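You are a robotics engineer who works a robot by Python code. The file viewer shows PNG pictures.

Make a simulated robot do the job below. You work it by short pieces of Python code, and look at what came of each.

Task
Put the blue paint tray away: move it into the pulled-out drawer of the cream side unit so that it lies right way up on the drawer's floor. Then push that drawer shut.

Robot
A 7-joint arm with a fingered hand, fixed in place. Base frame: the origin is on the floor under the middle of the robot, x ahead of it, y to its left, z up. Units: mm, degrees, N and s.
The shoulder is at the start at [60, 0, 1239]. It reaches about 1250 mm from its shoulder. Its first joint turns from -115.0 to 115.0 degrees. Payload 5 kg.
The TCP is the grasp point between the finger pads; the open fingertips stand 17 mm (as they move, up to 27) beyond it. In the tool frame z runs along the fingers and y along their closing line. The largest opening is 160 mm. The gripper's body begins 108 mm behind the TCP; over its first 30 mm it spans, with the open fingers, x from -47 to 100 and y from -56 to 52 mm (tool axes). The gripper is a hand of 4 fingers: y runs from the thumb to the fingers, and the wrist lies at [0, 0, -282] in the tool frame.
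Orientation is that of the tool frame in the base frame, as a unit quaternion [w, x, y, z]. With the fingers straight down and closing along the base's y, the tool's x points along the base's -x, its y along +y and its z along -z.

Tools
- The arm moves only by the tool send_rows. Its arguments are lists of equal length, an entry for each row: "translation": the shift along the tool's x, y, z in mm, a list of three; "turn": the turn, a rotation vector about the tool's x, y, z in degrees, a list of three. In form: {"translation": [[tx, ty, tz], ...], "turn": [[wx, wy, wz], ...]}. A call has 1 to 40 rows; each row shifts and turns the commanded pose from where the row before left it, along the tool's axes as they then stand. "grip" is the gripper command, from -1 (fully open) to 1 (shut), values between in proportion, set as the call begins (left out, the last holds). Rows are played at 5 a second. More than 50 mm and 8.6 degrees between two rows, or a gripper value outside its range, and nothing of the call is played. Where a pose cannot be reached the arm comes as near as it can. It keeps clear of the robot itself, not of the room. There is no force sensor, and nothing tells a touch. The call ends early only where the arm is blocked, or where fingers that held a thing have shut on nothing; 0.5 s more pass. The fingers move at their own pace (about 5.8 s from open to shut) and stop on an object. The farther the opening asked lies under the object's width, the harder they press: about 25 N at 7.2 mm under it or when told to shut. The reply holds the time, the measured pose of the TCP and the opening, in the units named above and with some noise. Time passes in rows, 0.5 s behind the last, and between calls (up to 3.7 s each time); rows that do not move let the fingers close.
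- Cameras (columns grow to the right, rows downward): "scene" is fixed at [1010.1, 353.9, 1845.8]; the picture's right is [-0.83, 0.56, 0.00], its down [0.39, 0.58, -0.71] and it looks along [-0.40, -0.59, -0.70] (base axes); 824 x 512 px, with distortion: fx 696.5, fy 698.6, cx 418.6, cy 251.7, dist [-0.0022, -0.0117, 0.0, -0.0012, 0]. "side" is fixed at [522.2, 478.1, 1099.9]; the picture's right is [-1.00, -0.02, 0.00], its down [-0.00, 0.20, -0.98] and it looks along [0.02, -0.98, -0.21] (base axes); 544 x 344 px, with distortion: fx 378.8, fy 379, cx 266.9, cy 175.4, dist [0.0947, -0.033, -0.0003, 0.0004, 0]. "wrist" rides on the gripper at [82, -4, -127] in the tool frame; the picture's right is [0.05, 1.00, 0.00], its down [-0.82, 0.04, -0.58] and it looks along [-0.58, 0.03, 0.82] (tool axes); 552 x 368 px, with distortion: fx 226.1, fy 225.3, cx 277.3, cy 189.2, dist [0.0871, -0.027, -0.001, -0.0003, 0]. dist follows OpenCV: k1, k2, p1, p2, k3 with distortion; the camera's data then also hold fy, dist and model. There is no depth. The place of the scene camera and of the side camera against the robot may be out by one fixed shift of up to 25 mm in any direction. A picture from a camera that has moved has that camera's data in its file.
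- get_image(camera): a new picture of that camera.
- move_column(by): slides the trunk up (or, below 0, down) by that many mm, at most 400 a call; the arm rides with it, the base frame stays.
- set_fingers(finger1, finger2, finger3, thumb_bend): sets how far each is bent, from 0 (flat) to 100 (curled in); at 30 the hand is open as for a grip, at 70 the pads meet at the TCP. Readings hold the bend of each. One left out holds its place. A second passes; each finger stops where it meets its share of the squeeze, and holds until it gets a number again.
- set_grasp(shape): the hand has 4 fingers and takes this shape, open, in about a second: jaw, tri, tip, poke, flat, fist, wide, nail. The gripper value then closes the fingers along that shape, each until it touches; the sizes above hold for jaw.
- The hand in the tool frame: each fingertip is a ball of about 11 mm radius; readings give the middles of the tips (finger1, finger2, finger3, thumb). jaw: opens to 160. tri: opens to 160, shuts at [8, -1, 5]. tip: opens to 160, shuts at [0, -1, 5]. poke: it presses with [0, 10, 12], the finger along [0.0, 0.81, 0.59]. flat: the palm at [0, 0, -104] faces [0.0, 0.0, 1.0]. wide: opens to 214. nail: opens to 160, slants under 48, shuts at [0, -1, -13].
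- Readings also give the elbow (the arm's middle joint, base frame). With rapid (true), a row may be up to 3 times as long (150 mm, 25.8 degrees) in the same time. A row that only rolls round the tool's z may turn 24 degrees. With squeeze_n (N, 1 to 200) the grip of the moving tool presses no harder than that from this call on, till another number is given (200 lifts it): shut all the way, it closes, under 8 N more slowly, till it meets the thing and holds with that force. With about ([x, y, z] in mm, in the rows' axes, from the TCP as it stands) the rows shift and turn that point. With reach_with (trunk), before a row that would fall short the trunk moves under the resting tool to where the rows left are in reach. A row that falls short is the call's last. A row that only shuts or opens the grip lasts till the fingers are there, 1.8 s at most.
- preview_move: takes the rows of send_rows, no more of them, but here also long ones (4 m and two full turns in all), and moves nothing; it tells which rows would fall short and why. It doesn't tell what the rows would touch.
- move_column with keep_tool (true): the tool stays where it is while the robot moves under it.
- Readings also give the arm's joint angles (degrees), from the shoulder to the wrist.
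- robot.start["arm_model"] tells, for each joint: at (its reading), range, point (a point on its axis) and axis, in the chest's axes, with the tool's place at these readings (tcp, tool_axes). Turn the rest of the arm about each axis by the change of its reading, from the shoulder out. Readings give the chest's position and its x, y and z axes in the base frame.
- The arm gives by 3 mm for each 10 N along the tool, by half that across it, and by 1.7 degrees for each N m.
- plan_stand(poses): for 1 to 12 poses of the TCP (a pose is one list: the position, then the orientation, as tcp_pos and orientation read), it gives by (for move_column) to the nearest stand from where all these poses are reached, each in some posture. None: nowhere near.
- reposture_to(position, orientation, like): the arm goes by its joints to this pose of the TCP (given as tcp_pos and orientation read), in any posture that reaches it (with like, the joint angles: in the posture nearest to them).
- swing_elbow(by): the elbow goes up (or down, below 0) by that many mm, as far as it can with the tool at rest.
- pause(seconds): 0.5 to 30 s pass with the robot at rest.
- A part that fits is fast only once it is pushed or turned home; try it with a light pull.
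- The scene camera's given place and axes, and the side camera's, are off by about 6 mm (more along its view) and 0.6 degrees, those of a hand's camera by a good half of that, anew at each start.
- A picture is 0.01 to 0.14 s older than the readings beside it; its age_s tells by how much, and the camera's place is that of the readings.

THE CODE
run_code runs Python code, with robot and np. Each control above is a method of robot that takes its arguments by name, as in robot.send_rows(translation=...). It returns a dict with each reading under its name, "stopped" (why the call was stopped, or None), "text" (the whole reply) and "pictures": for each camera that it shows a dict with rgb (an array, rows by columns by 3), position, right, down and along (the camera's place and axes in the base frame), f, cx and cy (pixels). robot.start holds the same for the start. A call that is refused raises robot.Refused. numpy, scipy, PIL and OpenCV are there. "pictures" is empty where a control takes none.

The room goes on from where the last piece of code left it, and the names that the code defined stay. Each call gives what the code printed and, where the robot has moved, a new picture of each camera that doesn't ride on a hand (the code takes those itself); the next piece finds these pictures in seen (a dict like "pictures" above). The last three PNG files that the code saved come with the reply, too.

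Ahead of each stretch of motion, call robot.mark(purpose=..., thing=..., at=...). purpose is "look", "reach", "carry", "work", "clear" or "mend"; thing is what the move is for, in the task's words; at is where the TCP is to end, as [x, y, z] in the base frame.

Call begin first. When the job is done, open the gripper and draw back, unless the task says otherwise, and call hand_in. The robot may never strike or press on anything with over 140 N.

Request:
begin()

```text
The code runs in /workdir/runs/start0.
t: 0.0
tcp_pos: [706.0, -212.7, 1180.2]
orientation: [-0.001, 0.0, 1.0, 0.0]
gripper_width: 160.0
shape: jaw
bend: [30.0, 30.0, 30.0, 30.0]
fingertips: [[30.1, 90.4, 7.4], [0.6, 90.1, 7.7], [-29.5, 90.4, 7.3], [0.5, -92.7, 4.5]]
joint angles: [30.0, 27.5, 16.0, 94.7, -8.5, 59.0, -101.4]
elbow: [296.4, -127.7, 1663.0]
trunk travel left (down, up): [-594.0, 396.0]
chest position: [0.6, -0.3, 1239.2]
chest axes: [[1.0, -0.0002, -0.0001], [0.0002, 1.0, 0.0], [0.0001, 0.0, 1.0]]
at 0 s; pictures: scene, side
```

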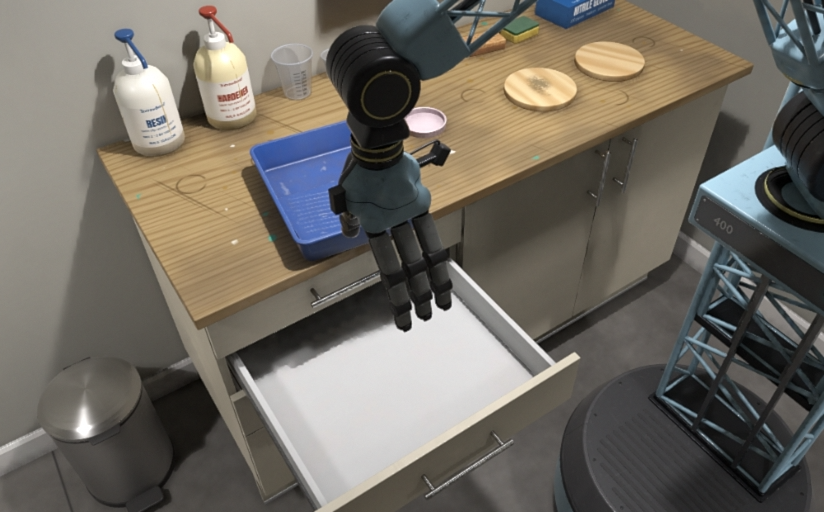

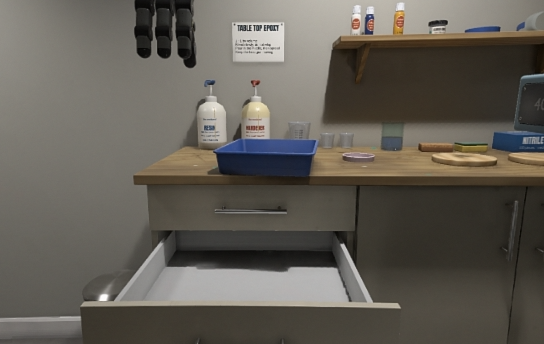

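```python
from PIL import Image
import cv2
print(robot.start.keys())
print(robot.start['arm_model'])
pics={}
for c in ['scene','side','wrist']:
    r=robot.get_image(camera=c)
    p=r['pictures'][c]; pics[c]=p
    print(c,{k:v for k,v in p.items() if k!='rgb'})
    im=Image.fromarray(p['rgb']); im.resize((im.width*2,im.height*2),Image.LANCZOS).save(f'{c}0.png')
print(r['text'])
```

```text
dict_keys(['stopped', 'text', 't', 'tcp_pos', 'orientation', 'gripper_width', 'shape', 'bend', 'fingertips', 'joint angles', 'elbow', 'trunk travel left (down, up)', 'chest position', 'chest axes', 'pictures', 'arm_model'])
{'at': [29.99, 27.52, 15.96, 94.65, -8.49, 59.01, -101.37], 'range': [[-112.0, 112.0], [-18.0, 155.0], [-147.0, 147.0], [2.0, 147.0], [-164.0, 164.0], [-115.0, 115.0], [-172.0, 172.0]], 'point': [[59.9, 0.0, -99.9], [59.9, 0.0, 0.1], [119.8, -34.6, 132.9], [297.5, -123.4, 423.6], [441.8, -158.9, 384.3], [705.1, -211.8, 223.1], [705.2, -211.7, 153.1]], 'axis': [[0.0001, 0.0, -1.0], [0.4999, 0.8661, 0.0], [0.4002, -0.231, 0.8869], [0.2694, 0.9546, 0.127], [0.8406, -0.1688, -0.5147], [0.1971, 0.9804, 0.0004], [0.0003, 0.0004, -1.0]], 'slides': [False, False, False, False, False, False, False], 'tcp': [705.2, -211.6, -58.7], 'tool_axes': [[-1.0, -0.0001, -0.0003], [-0.0001, 1.0, 0.0004], [0.0003, 0.0004, -1.0]]}
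scene {'position': array([1010.1,  353.9, 1845.8]), 'right': array([-0.8309,  0.5564,  0.    ]), 'down': array([ 0.3891,  0.581 , -0.7149]), 'along': array([-0.3978, -0.594 , -0.6993]), 'f': 696.5, 'cx': 418.6, 'cy': 251.7, 'fy': 698.6, 'dist': array([-0.0022, -0.0117,  0.    , -0.0012,  0.    ]), 'model': 'radial', 'age_s': 0.023}
side {'position': array([ 522.2,  478.1, 1099.9]), 'right': array([-0.9998, -0.0173,  0.    ]), 'down': array([-0.0036,  0.205 , -0.9787]), 'along': array([ 0.017 , -0.9786, -0.2051]), 'f': 378.8, 'cx': 266.9, 'cy': 175.4, 'fy': 379.0, 'dist': array([ 0.0947, -0.033 , -0.0003,  0.0004,  0.    ]), 'model': 'radial', 'age_s': 0.025}
wrist {'position': array([ 623.7, -215.6, 1308.3]), 'right': array([-0.0511,  0.9987, -0.0011]), 'down': array([0.8153, 0.0422, 0.5775]), 'along': array([ 0.5768,  0.0286, -0.8164]), 'f': 226.1, 'cx': 277.3, 'cy': 189.2, 'fy': 225.3, 'dist': array([ 0.0871, -0.027 , -0.001 , -0.0003,  0.    ]), 'model': 'radial', 'age_s': 0.025}
taken
at 0 s; pictures: scene0.png, side0.png, wrist0.png
```

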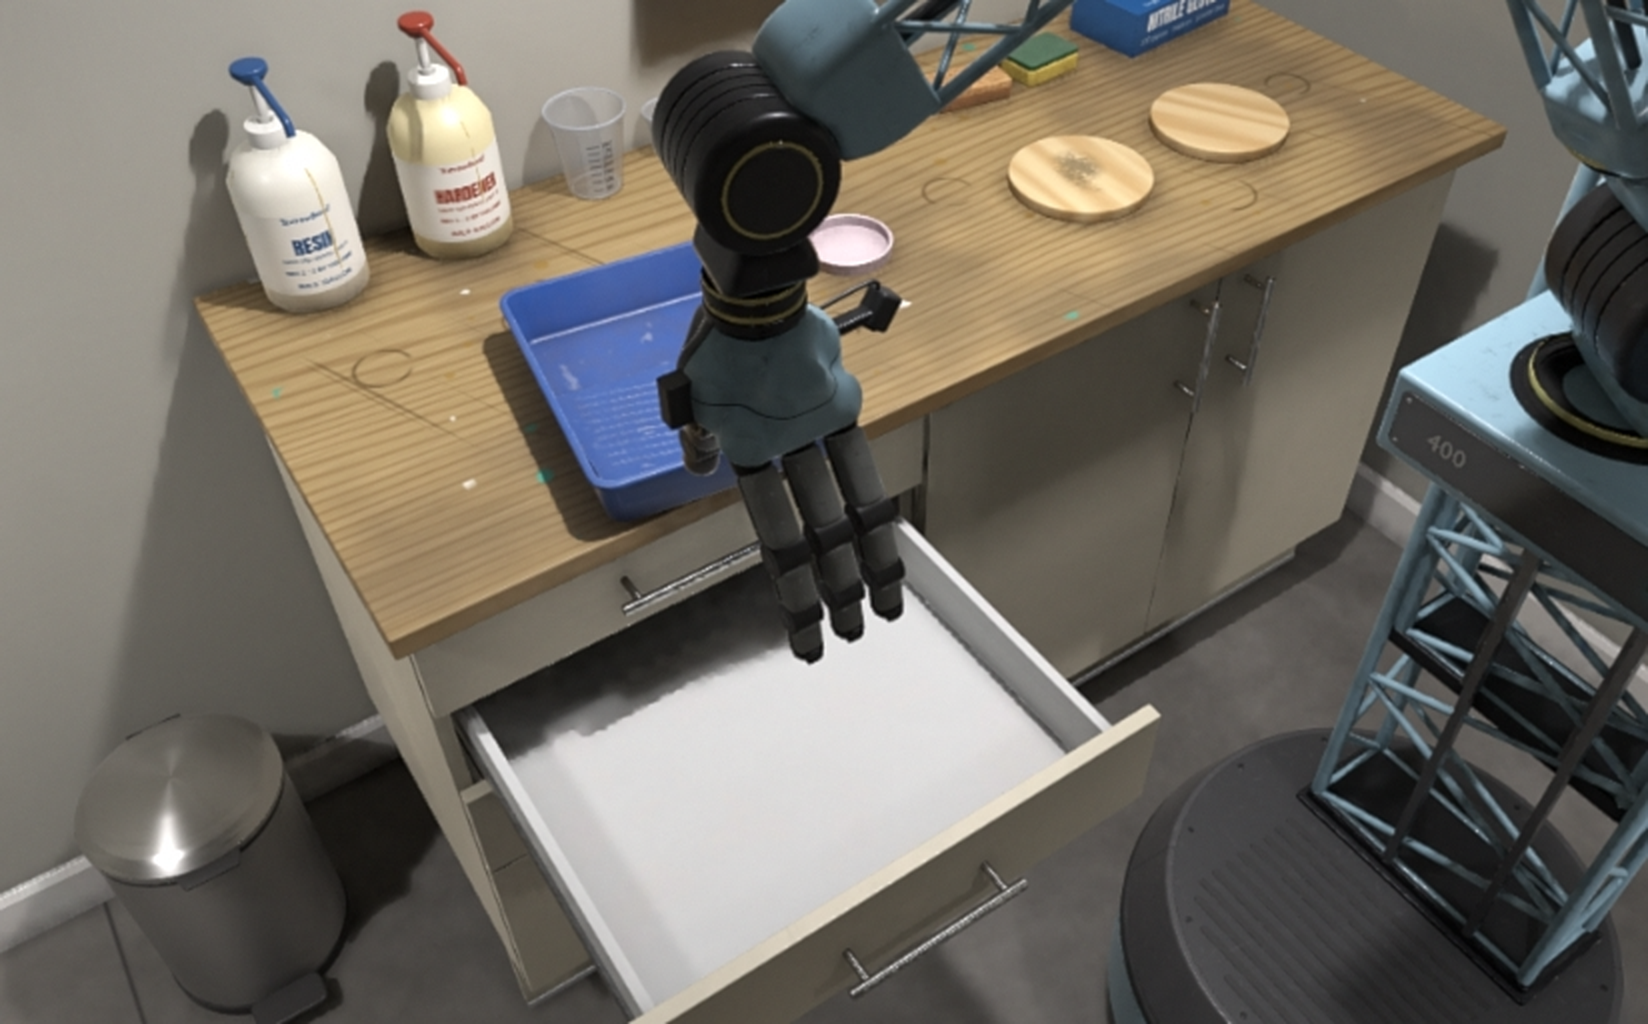

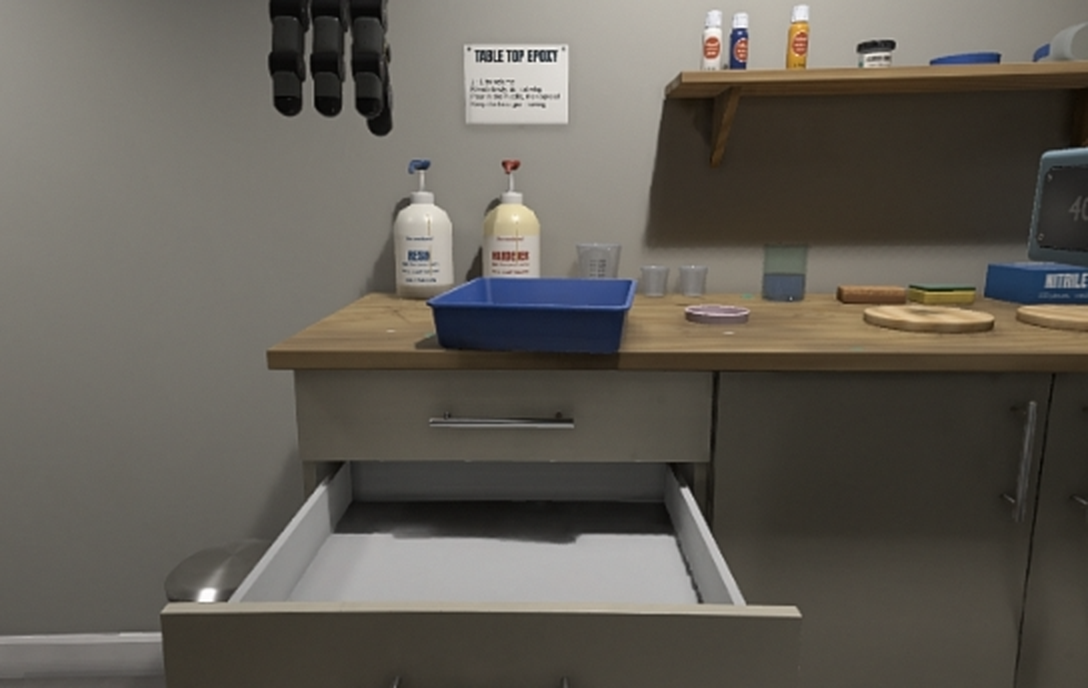

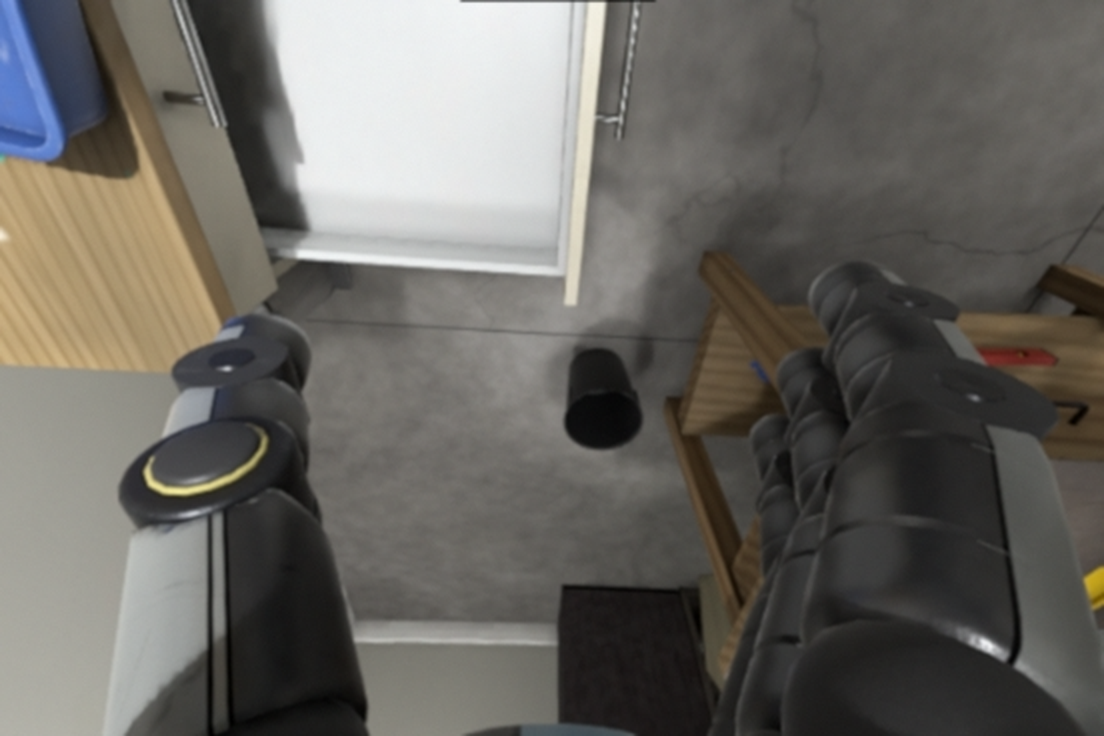

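```python
from PIL import ImageDraw
def K(p): return np.array([[p['f'],0,p['cx']],[0,p['fy'],p['cy']],[0,0,1.]])
def Rm(p): return np.array([p['right'],p['down'],p['along']],float)
def ray(p,uv):
    n=cv2.undistortPoints(np.array([[uv]],float),K(p),np.array(p['dist'],float))[0,0]
    d=Rm(p).T@np.array([n[0],n[1],1.]); return np.array(p['position'],float),d/np.linalg.norm(d)
def proj(p,X):
    X=np.atleast_2d(np.array(X,float)); Xc=(X-p['position'])@Rm(p).T
    uv,_=cv2.projectPoints(Xc,np.zeros(3),np.zeros(3),K(p),np.array(p['dist'],float)); return uv[:,0]
def tri(*obs):
    A=np.zeros((3,3));b=np.zeros(3);rs=[ray(p,uv) for p,uv in obs]
    for o,d in rs:
        M=np.eye(3)-np.outer(d,d);A+=M;b+=M@o
    X=np.linalg.solve(A,b)
    return X.round(1),[round(float(np.linalg.norm(np.cross(X-o,d))),1) for o,d in rs]
def onplane(p,uv,ax,v):
    o,d=ray(p,uv); return (o+d*(v-o[ax])/d[ax]).round(1)
def crop(p,box,s,name,pts=None,grid=10,gamma=1.0):
    rgb=p['rgb']
    if gamma!=1: rgb=(255*(rgb/255.)**gamma).astype(np.uint8)
    im=Image.fromarray(rgb).crop(box); im=im.resize((im.width*s,im.height*s),Image.BICUBIC)
    d=ImageDraw.Draw(im)
    for x in range((box[0]//grid+1)*grid,box[2],grid):
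        X=(x-box[0]+.5)*s; d.line([(X,0),(X,6)],fill=(255,255,0))
        if x%(2*grid)==0: d.text((X-8,8),str(x),fill=(255,255,0))
        for y in range((box[1]//grid+1)*grid,box[3],grid):
            Y=(y-box[1]+.5)*s; d.point([(X,Y),(X+1,Y),(X,Y+1),(X-1,Y),(X,Y-1)],fill=(255,0,0))
    for y in range((box[1]//grid+1)*grid,box[3],grid):
        Y=(y-box[1]+.5)*s; d.line([(0,Y),(6,Y)],fill=(255,255,0)); d.text((8,Y-5),str(y),fill=(255,255,0))
    if pts is not None:
        for u,v in pts:
            X=(u-box[0]+.5)*s;Y=(v-box[1]+.5)*s; d.ellipse([X-3,Y-3,X+3,Y+3],outline=(0,255,0))
    im.save(name)
crop(pics['scene'],(235,105,395,275),7,'a.png')
crop(pics['side'],(200,125,335,195),10,'b.png',gamma=.7)
crop(pics['wrist'],(0,0,160,175),6,'c.png')
```

```text
at 0 s; pictures: a.png, b.png, c.png
```

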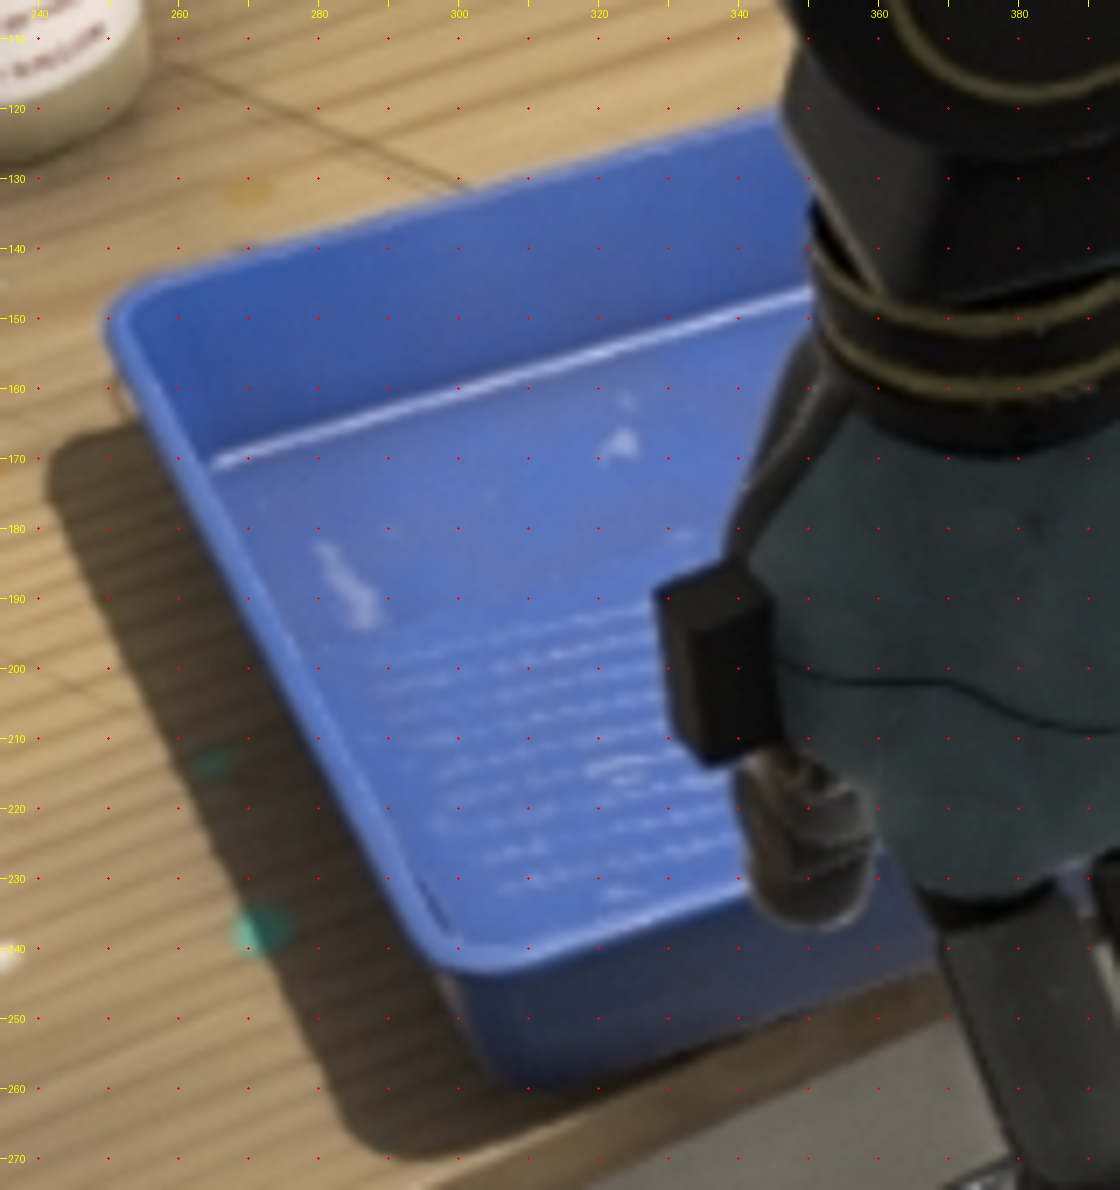

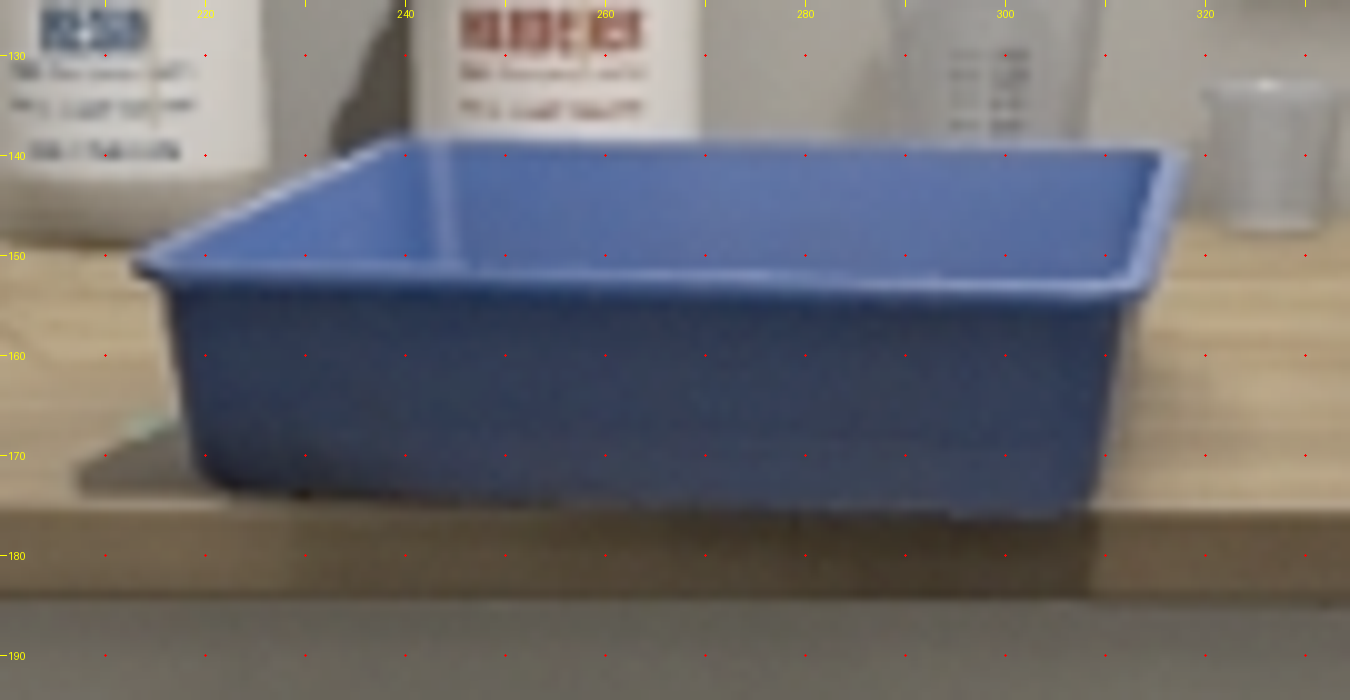

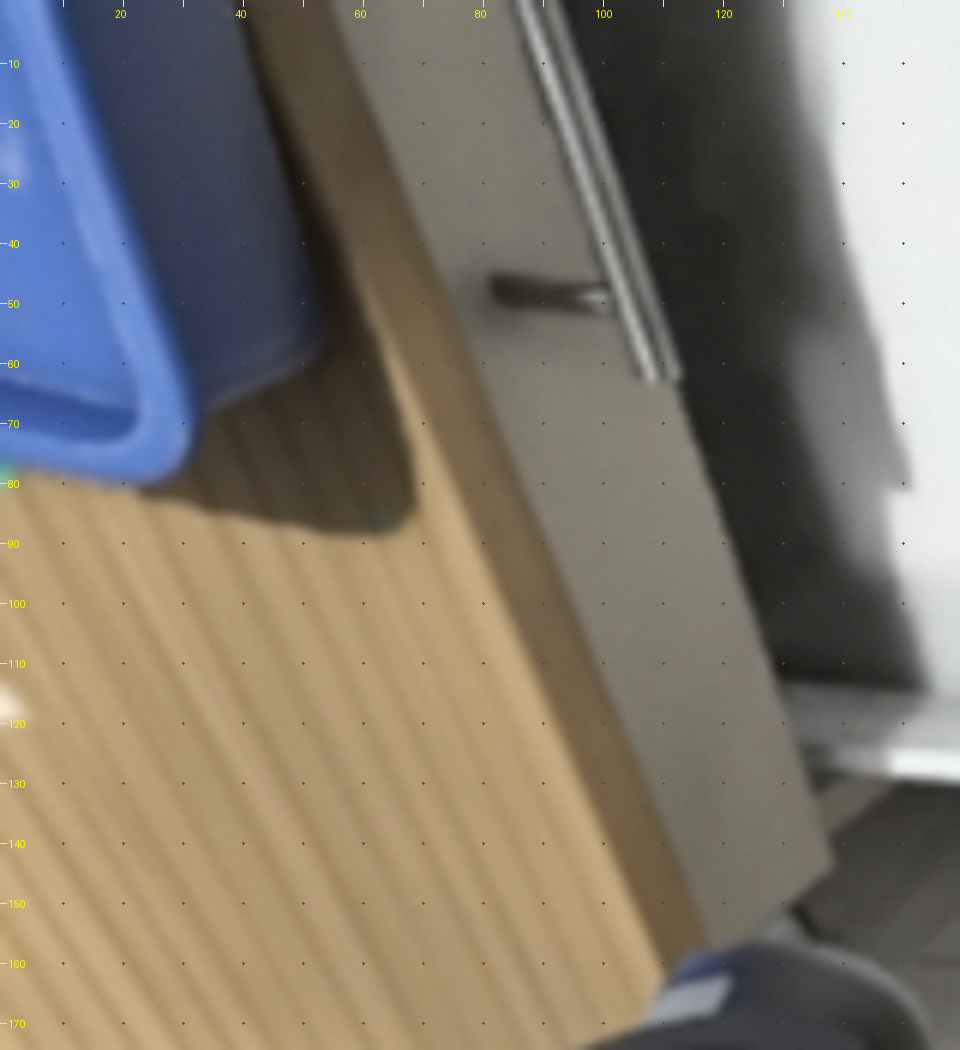

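```python
crop(pics['scene'],(180,250,400,512),5,'a.png',gamma=.8)
crop(pics['scene'],(380,240,600,512),5,'b.png',gamma=.8)
crop(pics['side'],(70,165,410,344),5,'c.png',gamma=.7)
```

```text
at 0 s; pictures: a.png, b.png, c.png
```

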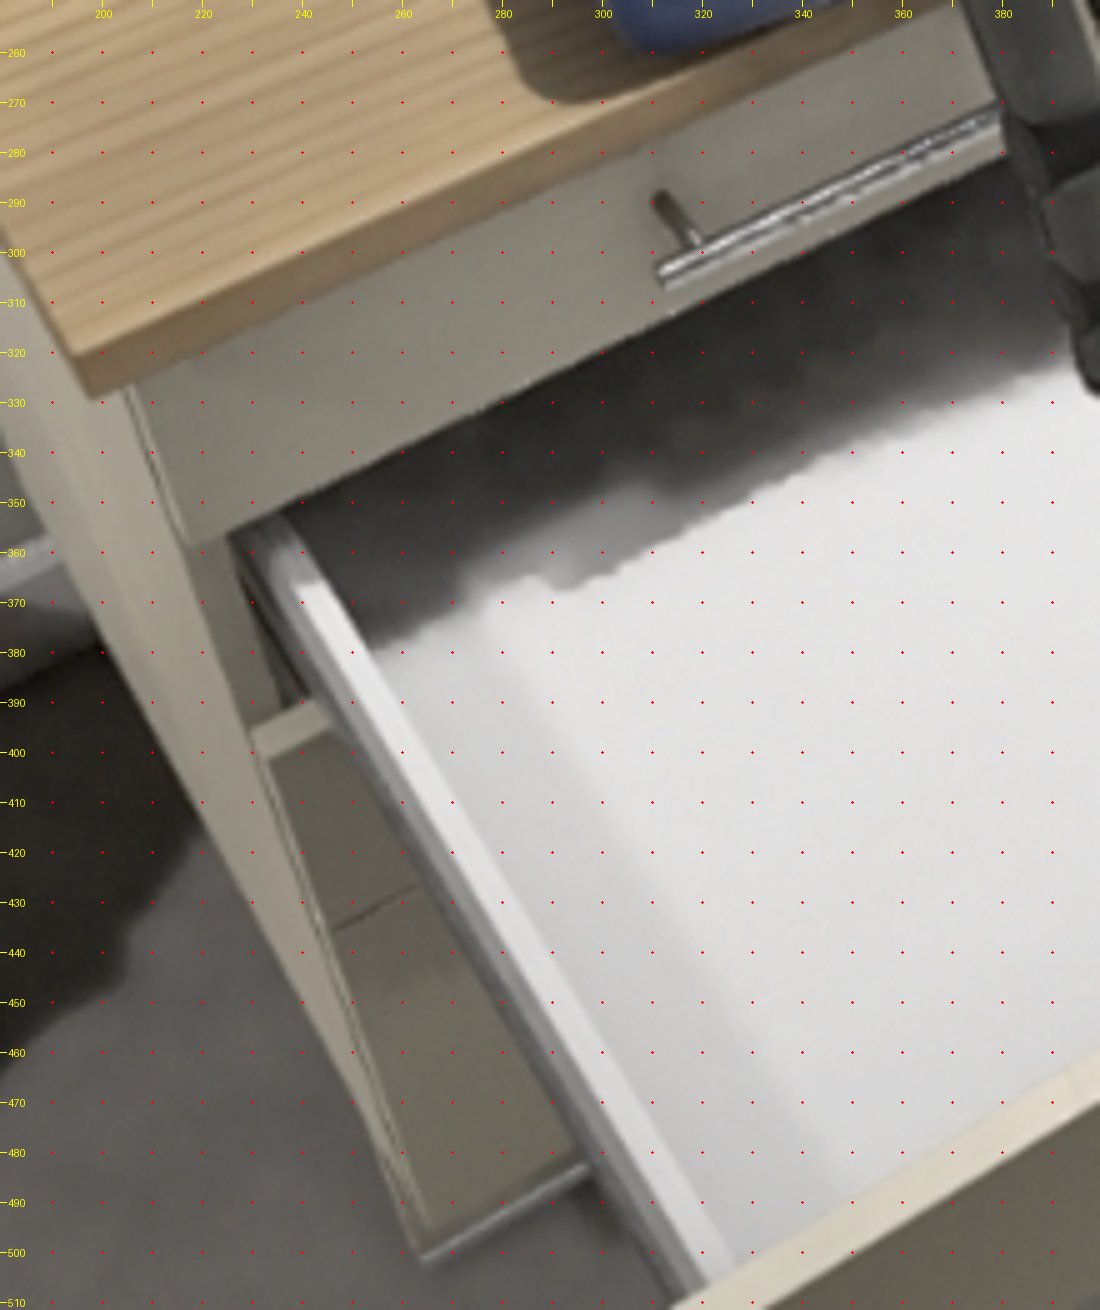

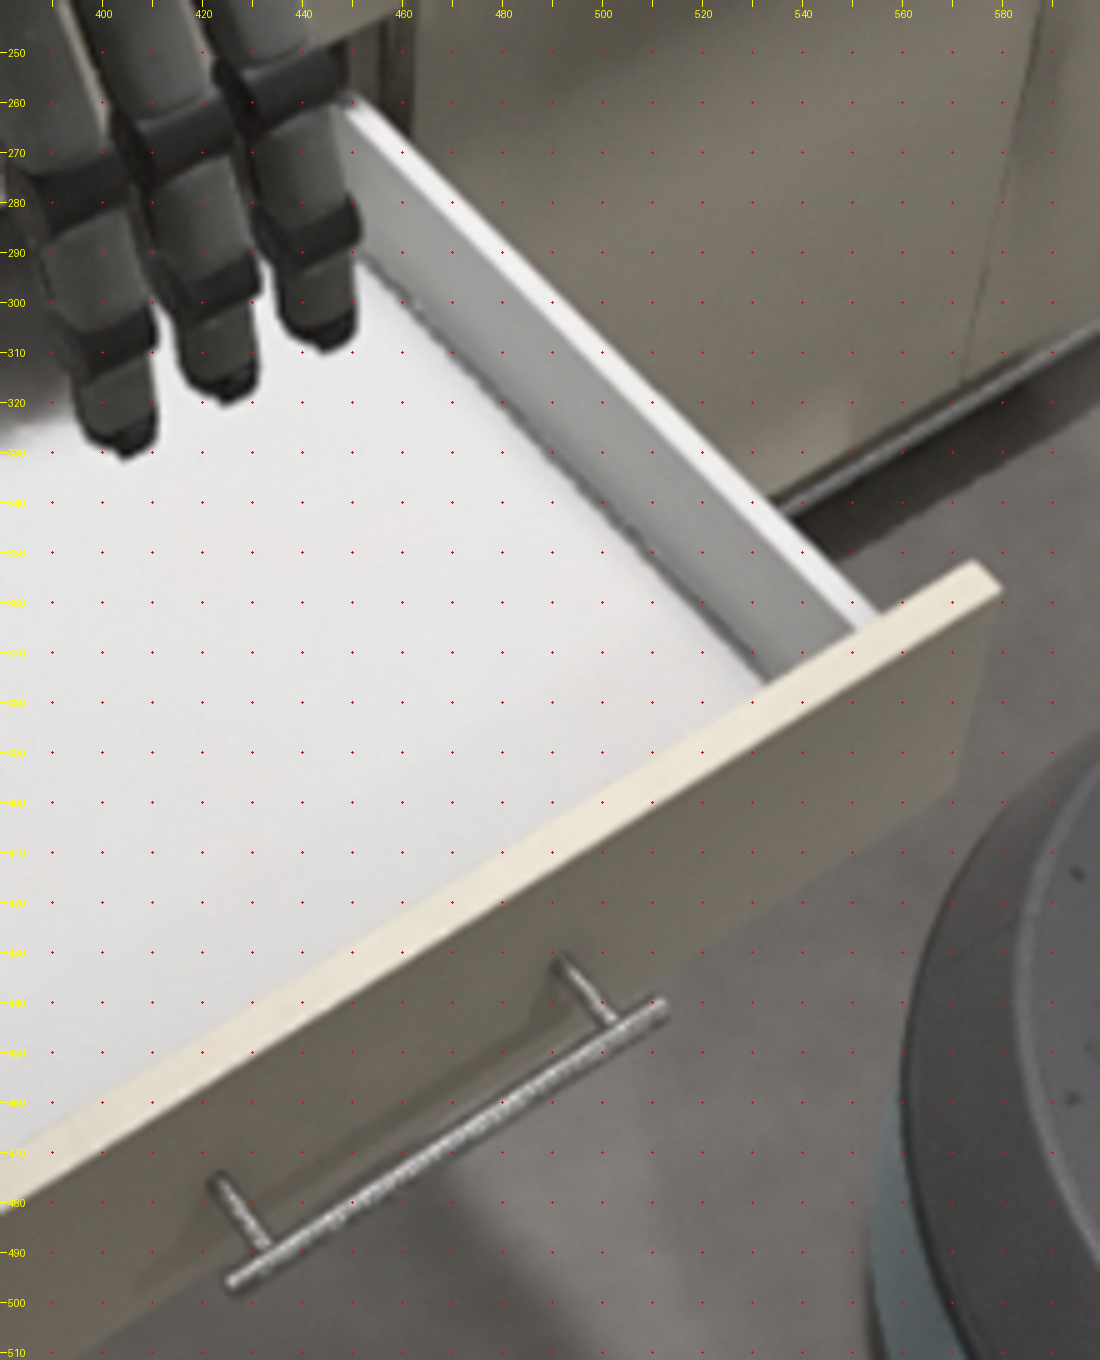

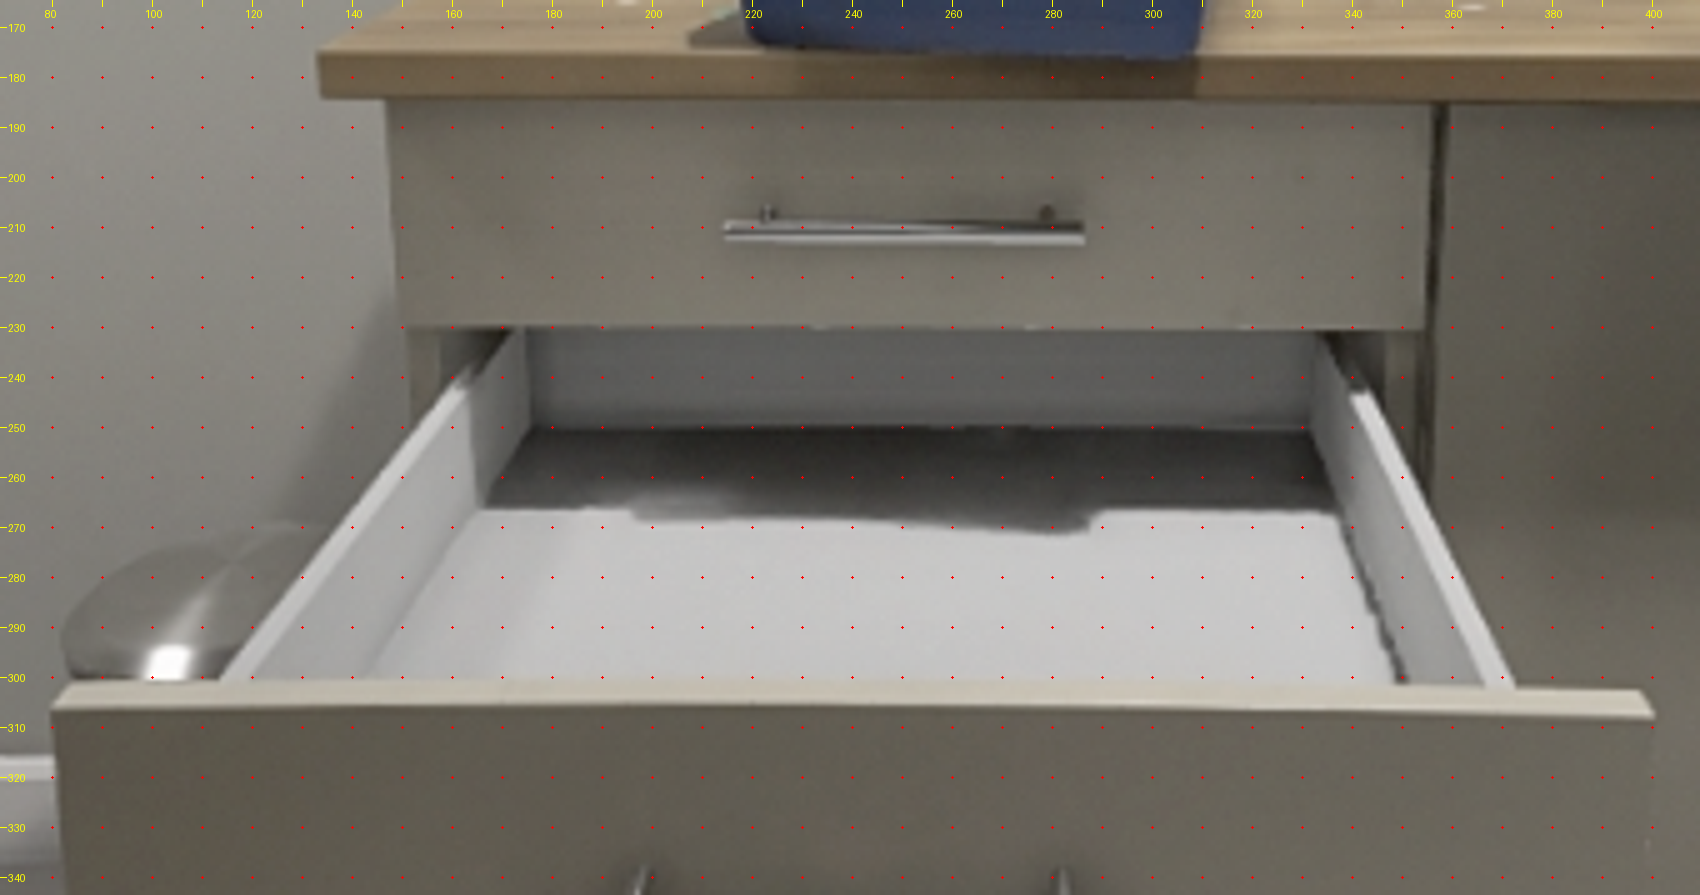

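```python
from scipy.spatial.transform import Rotation as Rot
def q2R(q): return Rot.from_quat([q[1],q[2],q[3],q[0]]).as_matrix()
def R2q(R):
    q=Rot.from_matrix(R).as_quat(); return [q[3],q[0],q[1],q[2]]
st=robot.start
tips=np.array(st['tcp_pos'])+np.array(st['fingertips'])@q2R(st['orientation']).T
print(tips, proj(pics['side'],tips), proj(pics['scene'],tips))
crop(pics['side'],(120,0,220,80),10,'a.png',gamma=.5,pts=proj(pics['side'],tips))
crop(pics['scene'],(325,200,465,345),7,'b.png',gamma=.6,pts=proj(pics['scene'],tips))
crop(pics['wrist'],(220,0,340,170),6,'c.png')
```

```text
[[ 675.88526021 -122.3        1172.86021474]
 [ 705.38460122 -122.6        1172.5012154 ]
 [ 735.48534101 -122.3        1172.84101466]
 [ 705.49100101 -305.4        1175.701009  ]] [[171.09296962  44.84484749]
 [151.29595551  44.87886172]
 [130.82687355  44.30618816]
 [180.56771244  55.50001332]] [[428.60510491 310.30995677]
 [409.09120421 320.29980984]
 [388.89135473 330.71839241]
 [337.8506631  235.66333379]]
at 0 s; pictures: a.png, b.png, c.png
```

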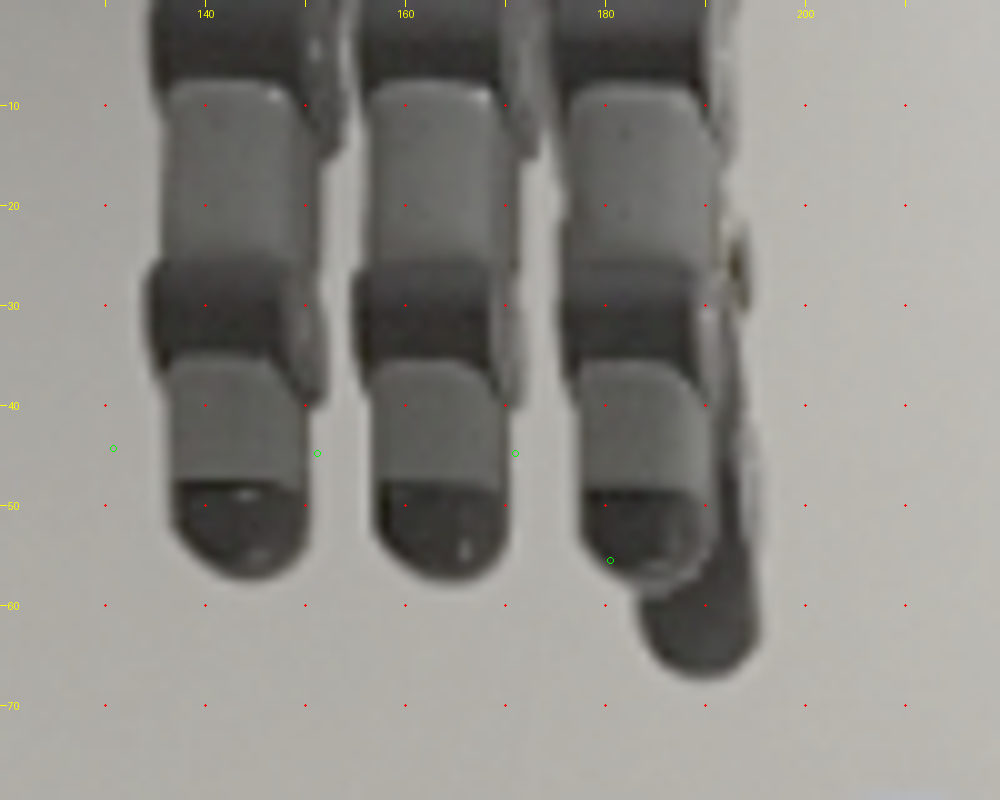

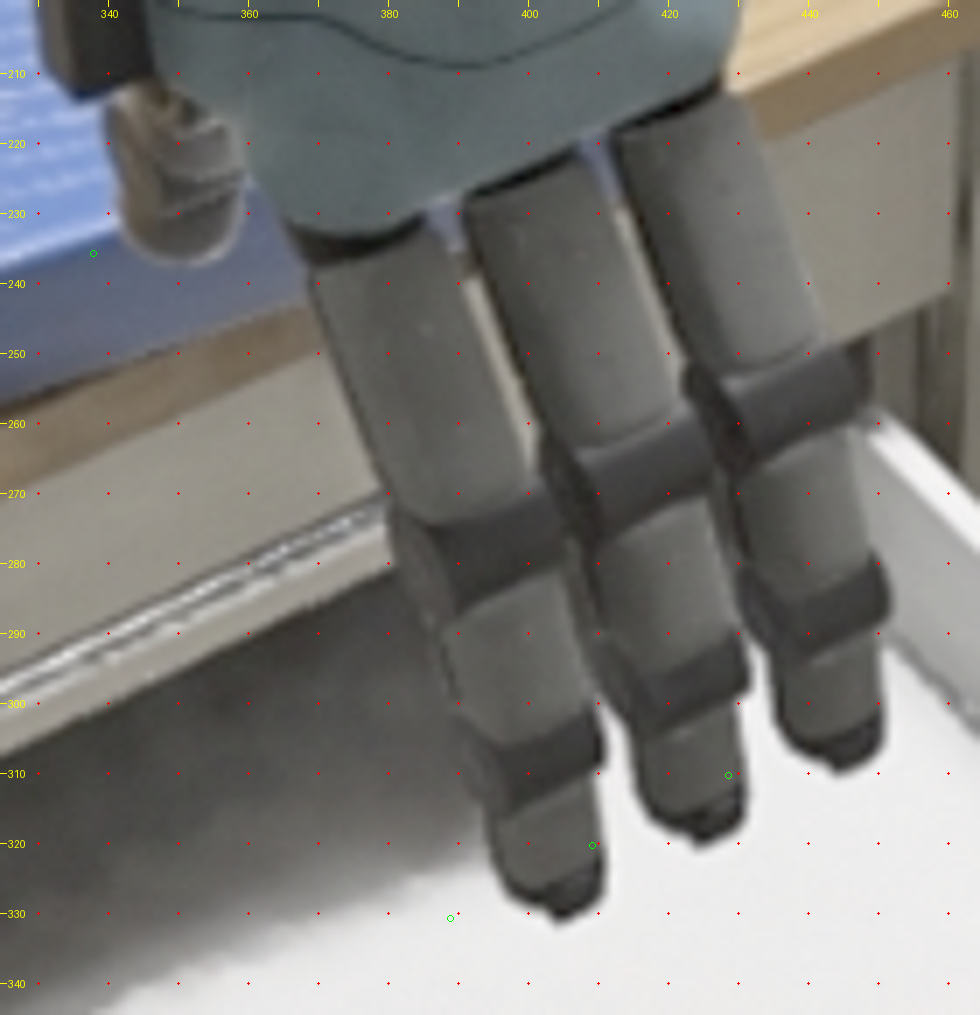

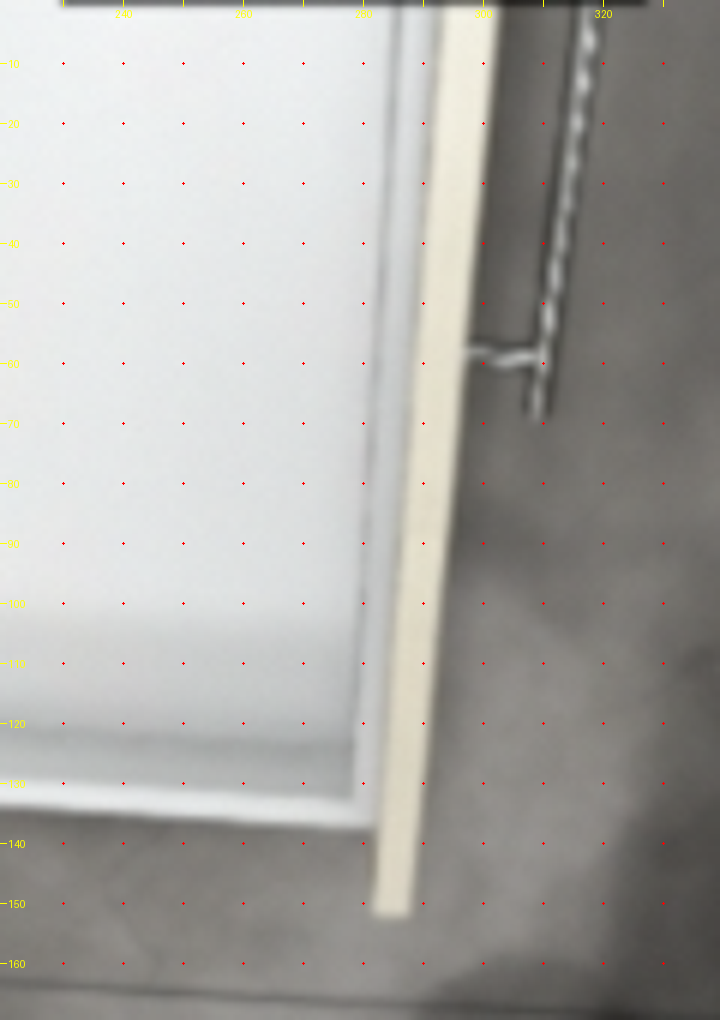

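```python
from scipy.optimize import least_squares
def corr(p,dp,dr):
    q=dict(p); R=Rot.from_rotvec(np.radians(dr)).as_matrix()
    q['position']=np.array(p['position'])+dp
    for k in ['right','down','along']: q[k]=R@np.array(p[k])
    return q
names=dict(yaw=0,cx1=830,cy=-440,cz=890,cz2=865,cyb=-900,cx0=-400,fx1=810,fx0=290,fy=-460,tz=760,hz=815,hx1=640,hx0=460,hy=-425,px1=620,px0=480,dy=-140,dyi=-158,dz=755,h2z=690,ix1=780,ix0=330,flz=640,by=-560,sz=730,wt=12,fiy=-170)
keys=list(names)
def model(v):
    g=dict(zip(keys,v)); globals()['G']=g
    P=[
    ((g['cx1'],g['cy'],g['cz']),dict(scene=(194.3,320.7),side=(133,175.3))),
    ((g['cx1'],g['cy'],g['cz2']),dict(scene=(197.6,329.3),side=(133.7,184.3))),
    ((g['cx1'],g['cyb'],g['cz']),dict(scene=(97.3,149),side=(183.3,146.5))),
    ((g['cx0'],g['cy'],g['cz']),dict(scene=(752.5,65.7))),
    ((g['fx1'],g['fy'],g['tz']),dict(scene=(217.5,359),side=(150,229.8),wrist=(138.5,143.5))),
    ((g['fx0'],g['fy'],g['tz']),dict(scene=(460.5,241.3),side=(354.3,230.5))),
    ((g['hx1'],g['hy'],g['hz']),dict(scene=(311.5,304.7),side=(214.3,210.7),wrist=(109.3,62.8))),
    ((g['hx0'],g['hy'],g['hz']),dict(side=(286.3,211))),
    ((g['px1'],g['fy'],g['hz']),dict(scene=(311.5,289),side=(223,207),wrist=(82,47.5))),
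    ((g['px0'],g['fy'],g['hz']),dict(side=(279,207.2))),
    ((g['fx0'],g['dy'],g['dz']),dict(scene=(580,357.2),side=(400.5,308))),
    ((g['fx0'],g['dyi'],g['dz']),dict(scene=(574,351.5),side=(397.5,302.7))),
    ((g['fx1'],g['dy'],g['dz']),dict(wrist=(287.7,152.3),side=(79.8,306.7))),
    ((g['fx1'],g['dyi'],g['dz']),dict(wrist=(281.5,152),side=(83.5,301.2))),
    ((g['hx1'],g['dy']+g['hy']-g['fy'],g['h2z']),dict(wrist=(308.7,69.3),scene=(425,496.3))),
    ((g['hx0'],g['dy']+g['hy']-g['fy'],g['h2z']),dict(scene=(512.5,440.7))),
    ((g['px1'],g['dy'],g['h2z']),dict(side=(198.5,339),scene=(422.5,475.3))),
    ((g['px0'],g['dy'],g['h2z']),dict(side=(282,339.5),scene=(491.7,431.7))),
    ((g['ix1'],g['by'],g['flz']),dict(side=(175.5,250))),
    ((g['ix0'],g['by'],g['flz']),dict(side=(331.5,250.7))),
    ((g['ix1'],g['fiy'],g['sz']),dict(wrist=(278.3,133))),
    ]
    # lines along y: (x,z), cam, pixel
    L=[((g['ix1'],g['flz']),'side',(143,299)),((g['ix1'],g['flz']),'wrist',(250,122.5)),
       ((g['ix0'],g['flz']),'scene',(533,375.5)),((g['ix0'],g['flz']),'scene',(452,290.5)),((g['ix0'],g['flz']),'side',(351,300)),
       ((g['ix0'],g['sz']),'scene',(551,365.5)),((g['ix0'],g['sz']),'scene',(449,263.5)),((g['ix0'],g['sz']),'side',(367.5,302)),
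       ((g['ix0']-g['wt'],g['sz']),'scene',(556,362.5)),((g['ix0']-g['wt'],g['sz']),'side',(372.7,302)),
       ((g['ix1'],g['sz']),'side',(118,300.5)),((g['ix1']+g['wt'],g['sz']),'side',(113,300.5)),
       ((g['ix1'],g['sz']),'scene',(327,502.5)),((g['ix1']+g['wt'],g['sz']),'scene',(321,506)),((g['ix1'],g['sz']),'scene',(253,379)),((g['ix1']+g['wt'],g['sz']),'scene',(239,368)),
       ((g['ix1'],g['sz']),'wrist',(225,129.7)),((g['ix1']+g['wt'],g['sz']),'wrist',(225,134.3)),((g['ix1']+g['wt'],g['sz']),'wrist',(155,129.7))]
    return P,L
tipobs=dict(side=[(184.2,52.2),(164.2,51.2),(144.2,51),(189.8,62)],scene=[(443,301.5),(423.5,311.5),(403.5,322),(350.5,229.5)])
def cams(x):
    return dict(scene=corr(pics['scene'],x[0:3]+x[3:6],x[6:9]),side=corr(pics['side'],x[0:3]+x[9:12],x[12:15]),wrist=corr(pics['wrist'],x[15:18],x[18:21]))
C0=np.array([550,-450,0.])
def W(X,yaw): return (np.array(X,float)-C0)@Rot.from_euler('z',yaw,degrees=True).as_matrix().T+C0
def lineres(c,a,b,uv):
    o,d=ray(c,uv); n=np.cross(a-o,b-o); n/=np.linalg.norm(n); return n@d*c['f']
def res(x):
    c=cams(x); P,L=model(x[21:]); yaw=x[21]; r=[]
    r+=list(x[0:3]/14)+list(x[3:6]/4)+list(x[6:9]/.4)+list(x[9:12]/4)+list(x[12:15]/.4)+list(x[15:18]/2.3)+list(x[18:21]/.25)
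    for X,o in P:
        for k,uv in o.items(): r+=list((proj(c[k],W(X,yaw))[0]-uv)/.6)
    for (X,Z),k,uv in L: r.append(lineres(c[k],W((X,-100,Z),yaw),W((X,-500,Z),yaw),uv)/.7)
    r+=list(((proj(c['side'],tips)-tipobs['side'])/.8).ravel())+list(((proj(c['scene'],tips)-tipobs['scene'])/1.5).ravel())
    return np.array(r)
s=least_squares(res,np.r_[np.zeros(21),list(names.values())],x_scale='jac')
cov=np.linalg.inv(s.jac.T@s.jac); sd=np.sqrt(np.diag(cov))
np.set_printoptions(suppress=True,precision=2,linewidth=150)
print(s.x[:21].reshape(-1,3)); print(s.fun)
for k,v,e in zip(keys,s.x[21:],sd[21:]): print(k,round(v,1),round(e,1))
X0=s.x.copy(); C=cams(X0)
```

```text
[[17.18  8.51  3.59]
 [-0.34 -2.16 -2.67]
 [-0.36 -0.62 -0.04]
 [ 1.74  2.85  2.96]
 [-0.19 -0.   -0.29]
 [-2.48  0.23 -0.01]
 [-0.01  0.39  0.28]]
[ 1.23  0.61  0.26 -0.09 -0.54 -0.67 -0.91 -1.55 -0.11  0.44  0.71  0.74 -0.47 -0.   -0.73 -1.08  0.1  -0.   -0.05  1.58  1.12  0.17 -0.56 -0.31
 -0.11  0.19  0.14 -0.39 -0.18 -0.73  0.84  1.77  0.04  0.01  0.03  0.89 -0.43 -1.43  0.19  0.1   0.23 -0.22 -0.3  -0.57  0.3  -0.19  0.51  0.39
  0.14 -0.77 -0.19  0.47  0.03  0.18 -0.07  1.   -0.17  0.41  0.46 -0.23 -0.2   0.38  0.78  0.47 -0.38  0.06  0.34  0.12 -0.19  0.3  -0.44 -1.13
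 -0.42  0.12 -0.49  0.7   0.16  0.11 -0.74 -0.3   1.44 -0.53 -0.18 -0.34  0.15 -0.27 -0.94  0.6  -0.11 -0.98 -0.63 -0.19  0.02 -0.25 -0.04 -0.03
  0.55 -1.21 -0.57 -0.95 -0.63  0.38  0.24 -0.74  0.7   0.88 -0.2  -0.33  0.61 -0.32  0.16  0.17  0.07  0.53  0.03 -0.16 -0.58 -0.38  0.24  0.94
  0.27  0.53 -0.25 -1.24 -0.14 -0.06  0.14 -0.11  0.33 -0.21  0.78 -0.16]
yaw -0.0 0.2
cx1 921.9 1.9
cy -535.3 3.6
cz 894.7 2.9
cz2 869.5 3.0
cyb -1157.1 8.9
cx0 -629.8 9.2
fx1 900.3 1.9
fx0 299.4 2.7
fy -574.6 3.7
tz 722.8 3.4
hz 793.1 3.0
hx1 701.2 1.4
hx0 498.3 2.0
hy -535.9 3.5
px1 680.6 1.3
px0 519.4 1.8
dy -169.9 2.0
dyi -187.8 2.2
dz 719.4 3.0
h2z 649.8 3.5
ix1 858.0 1.8
ix0 343.6 2.7
flz 610.7 4.3
by -692.2 7.1
sz 690.5 3.4
wt 12.3 0.9
fiy -199.6 2.7
at 0 s; pictures: none, as the robot has not moved
```

```python
def rrect(cx,cy,yaw,w,l,r,z,n=12):
    pts=[]
    for sx,sy,a0 in [(1,1,0),(-1,1,90),(-1,-1,180),(1,-1,270)]:
        for a in np.radians(np.linspace(a0,a0+90,n)):
            pts.append([sx*(w/2-r)+r*np.cos(a),sy*(l/2-r)+r*np.sin(a),0])
    pts=np.array(pts+[pts[0]])@Rot.from_euler('z',yaw,degrees=True).as_matrix().T
    return pts+[cx,cy,z]
def dense(P,step=8):
    out=[]
    for a,b in zip(P[:-1],P[1:]):
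        n=max(1,int(np.ceil(np.linalg.norm(b-a)/step)))
        out+=[a+(b-a)*i/n for i in range(n)]
    return np.array(out+[P[-1]])
def pdist(poly,uv):
    a=poly[:-1];b=poly[1:];d=b-a;t=np.clip(((uv-a)*d).sum(1)/((d*d).sum(1)+1e-9),0,1)
    e=uv-(a+d*t[:,None]);n=np.linalg.norm(e,axis=1);i=n.argmin()
    return n[i]*np.sign(d[i,0]*e[i,1]-d[i,1]*e[i,0])
def px(box,s,X,Y): return (box[0]+X/s-.5,box[1]+Y/s-.5)
bs=(235,105);bd=(200,125);bw=(0,0)
rim=dict(scene=[px(bs,7,*q) for q in [(116,325),(140,292),(400,213),(760,120),(200,490),(300,700),(400,905),(435,948),(490,960),(600,935),(730,897)]],
 side=[px(bd,10,*q) for q in [(395,141),(800,146),(1165,152),(1160,215),(1135,285),(1090,293),(700,279),(300,268),(147,262),(270,200)]],
 wrist=[px(bw,6,*q) for q in [(40,30),(105,230),(163,400),(158,448),(110,462),(20,450)]])
bot=dict(scene=[px(bs,7,*q) for q in [(545,1092),(700,1050),(900,980)]],side=[px(bd,10,*q) for q in [(240,490),(600,502),(1040,519)]],wrist=[px(bw,6,*q) for q in [(245,30),(290,190),(322,320)]])
def rest(v):
    cx,cy,yaw,w,l,r,z,ins=v; out=[]
    for k in rim:
        poly=proj(C[k],dense(rrect(cx,cy,yaw,w,l,r,z)))
        out+=[pdist(poly,np.array(u)) for u in rim[k]]
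        poly=proj(C[k],dense(rrect(cx,cy,yaw,w-2*ins,l-2*ins,r,896)))
        out+=[.5*pdist(poly,np.array(u)) for u in bot[k]]
    return np.array(out)
t=least_squares(rest,[560,-680,5,260,300,15,955,8]); print(t.x,t.fun)
TR=t.x
crop(C['scene'],(235,105,425,275),6,'a.png',pts=proj(C['scene'],dense(rrect(*TR[:7],n=3),30)))
print(rrect(*TR[:5],0,TR[6],n=1))
```

```text
[ 543.23 -684.19   -8.61  276.29  338.34   22.94  961.4    12.12] [ 0.18 -0.17  0.28 -0.23 -0.32  0.4   0.81  0.16 -0.2   0.35  0.82 -0.06  0.06 -0.24  0.33  0.02  0.29 -0.08  0.08  0.27 -0.39 -0.52 -0.27  0.04
 -0.37 -0.41 -0.2   0.11 -0.32 -0.37  0.39 -0.82 -0.23  0.07 -0.1   0.17]
[[ 705.14 -537.61  961.4 ]
 [ 431.97 -496.25  961.4 ]
 [ 381.32 -830.78  961.4 ]
 [ 654.49 -872.14  961.4 ]
 [ 705.14 -537.61  961.4 ]]
at 0 s; pictures: a.png
```

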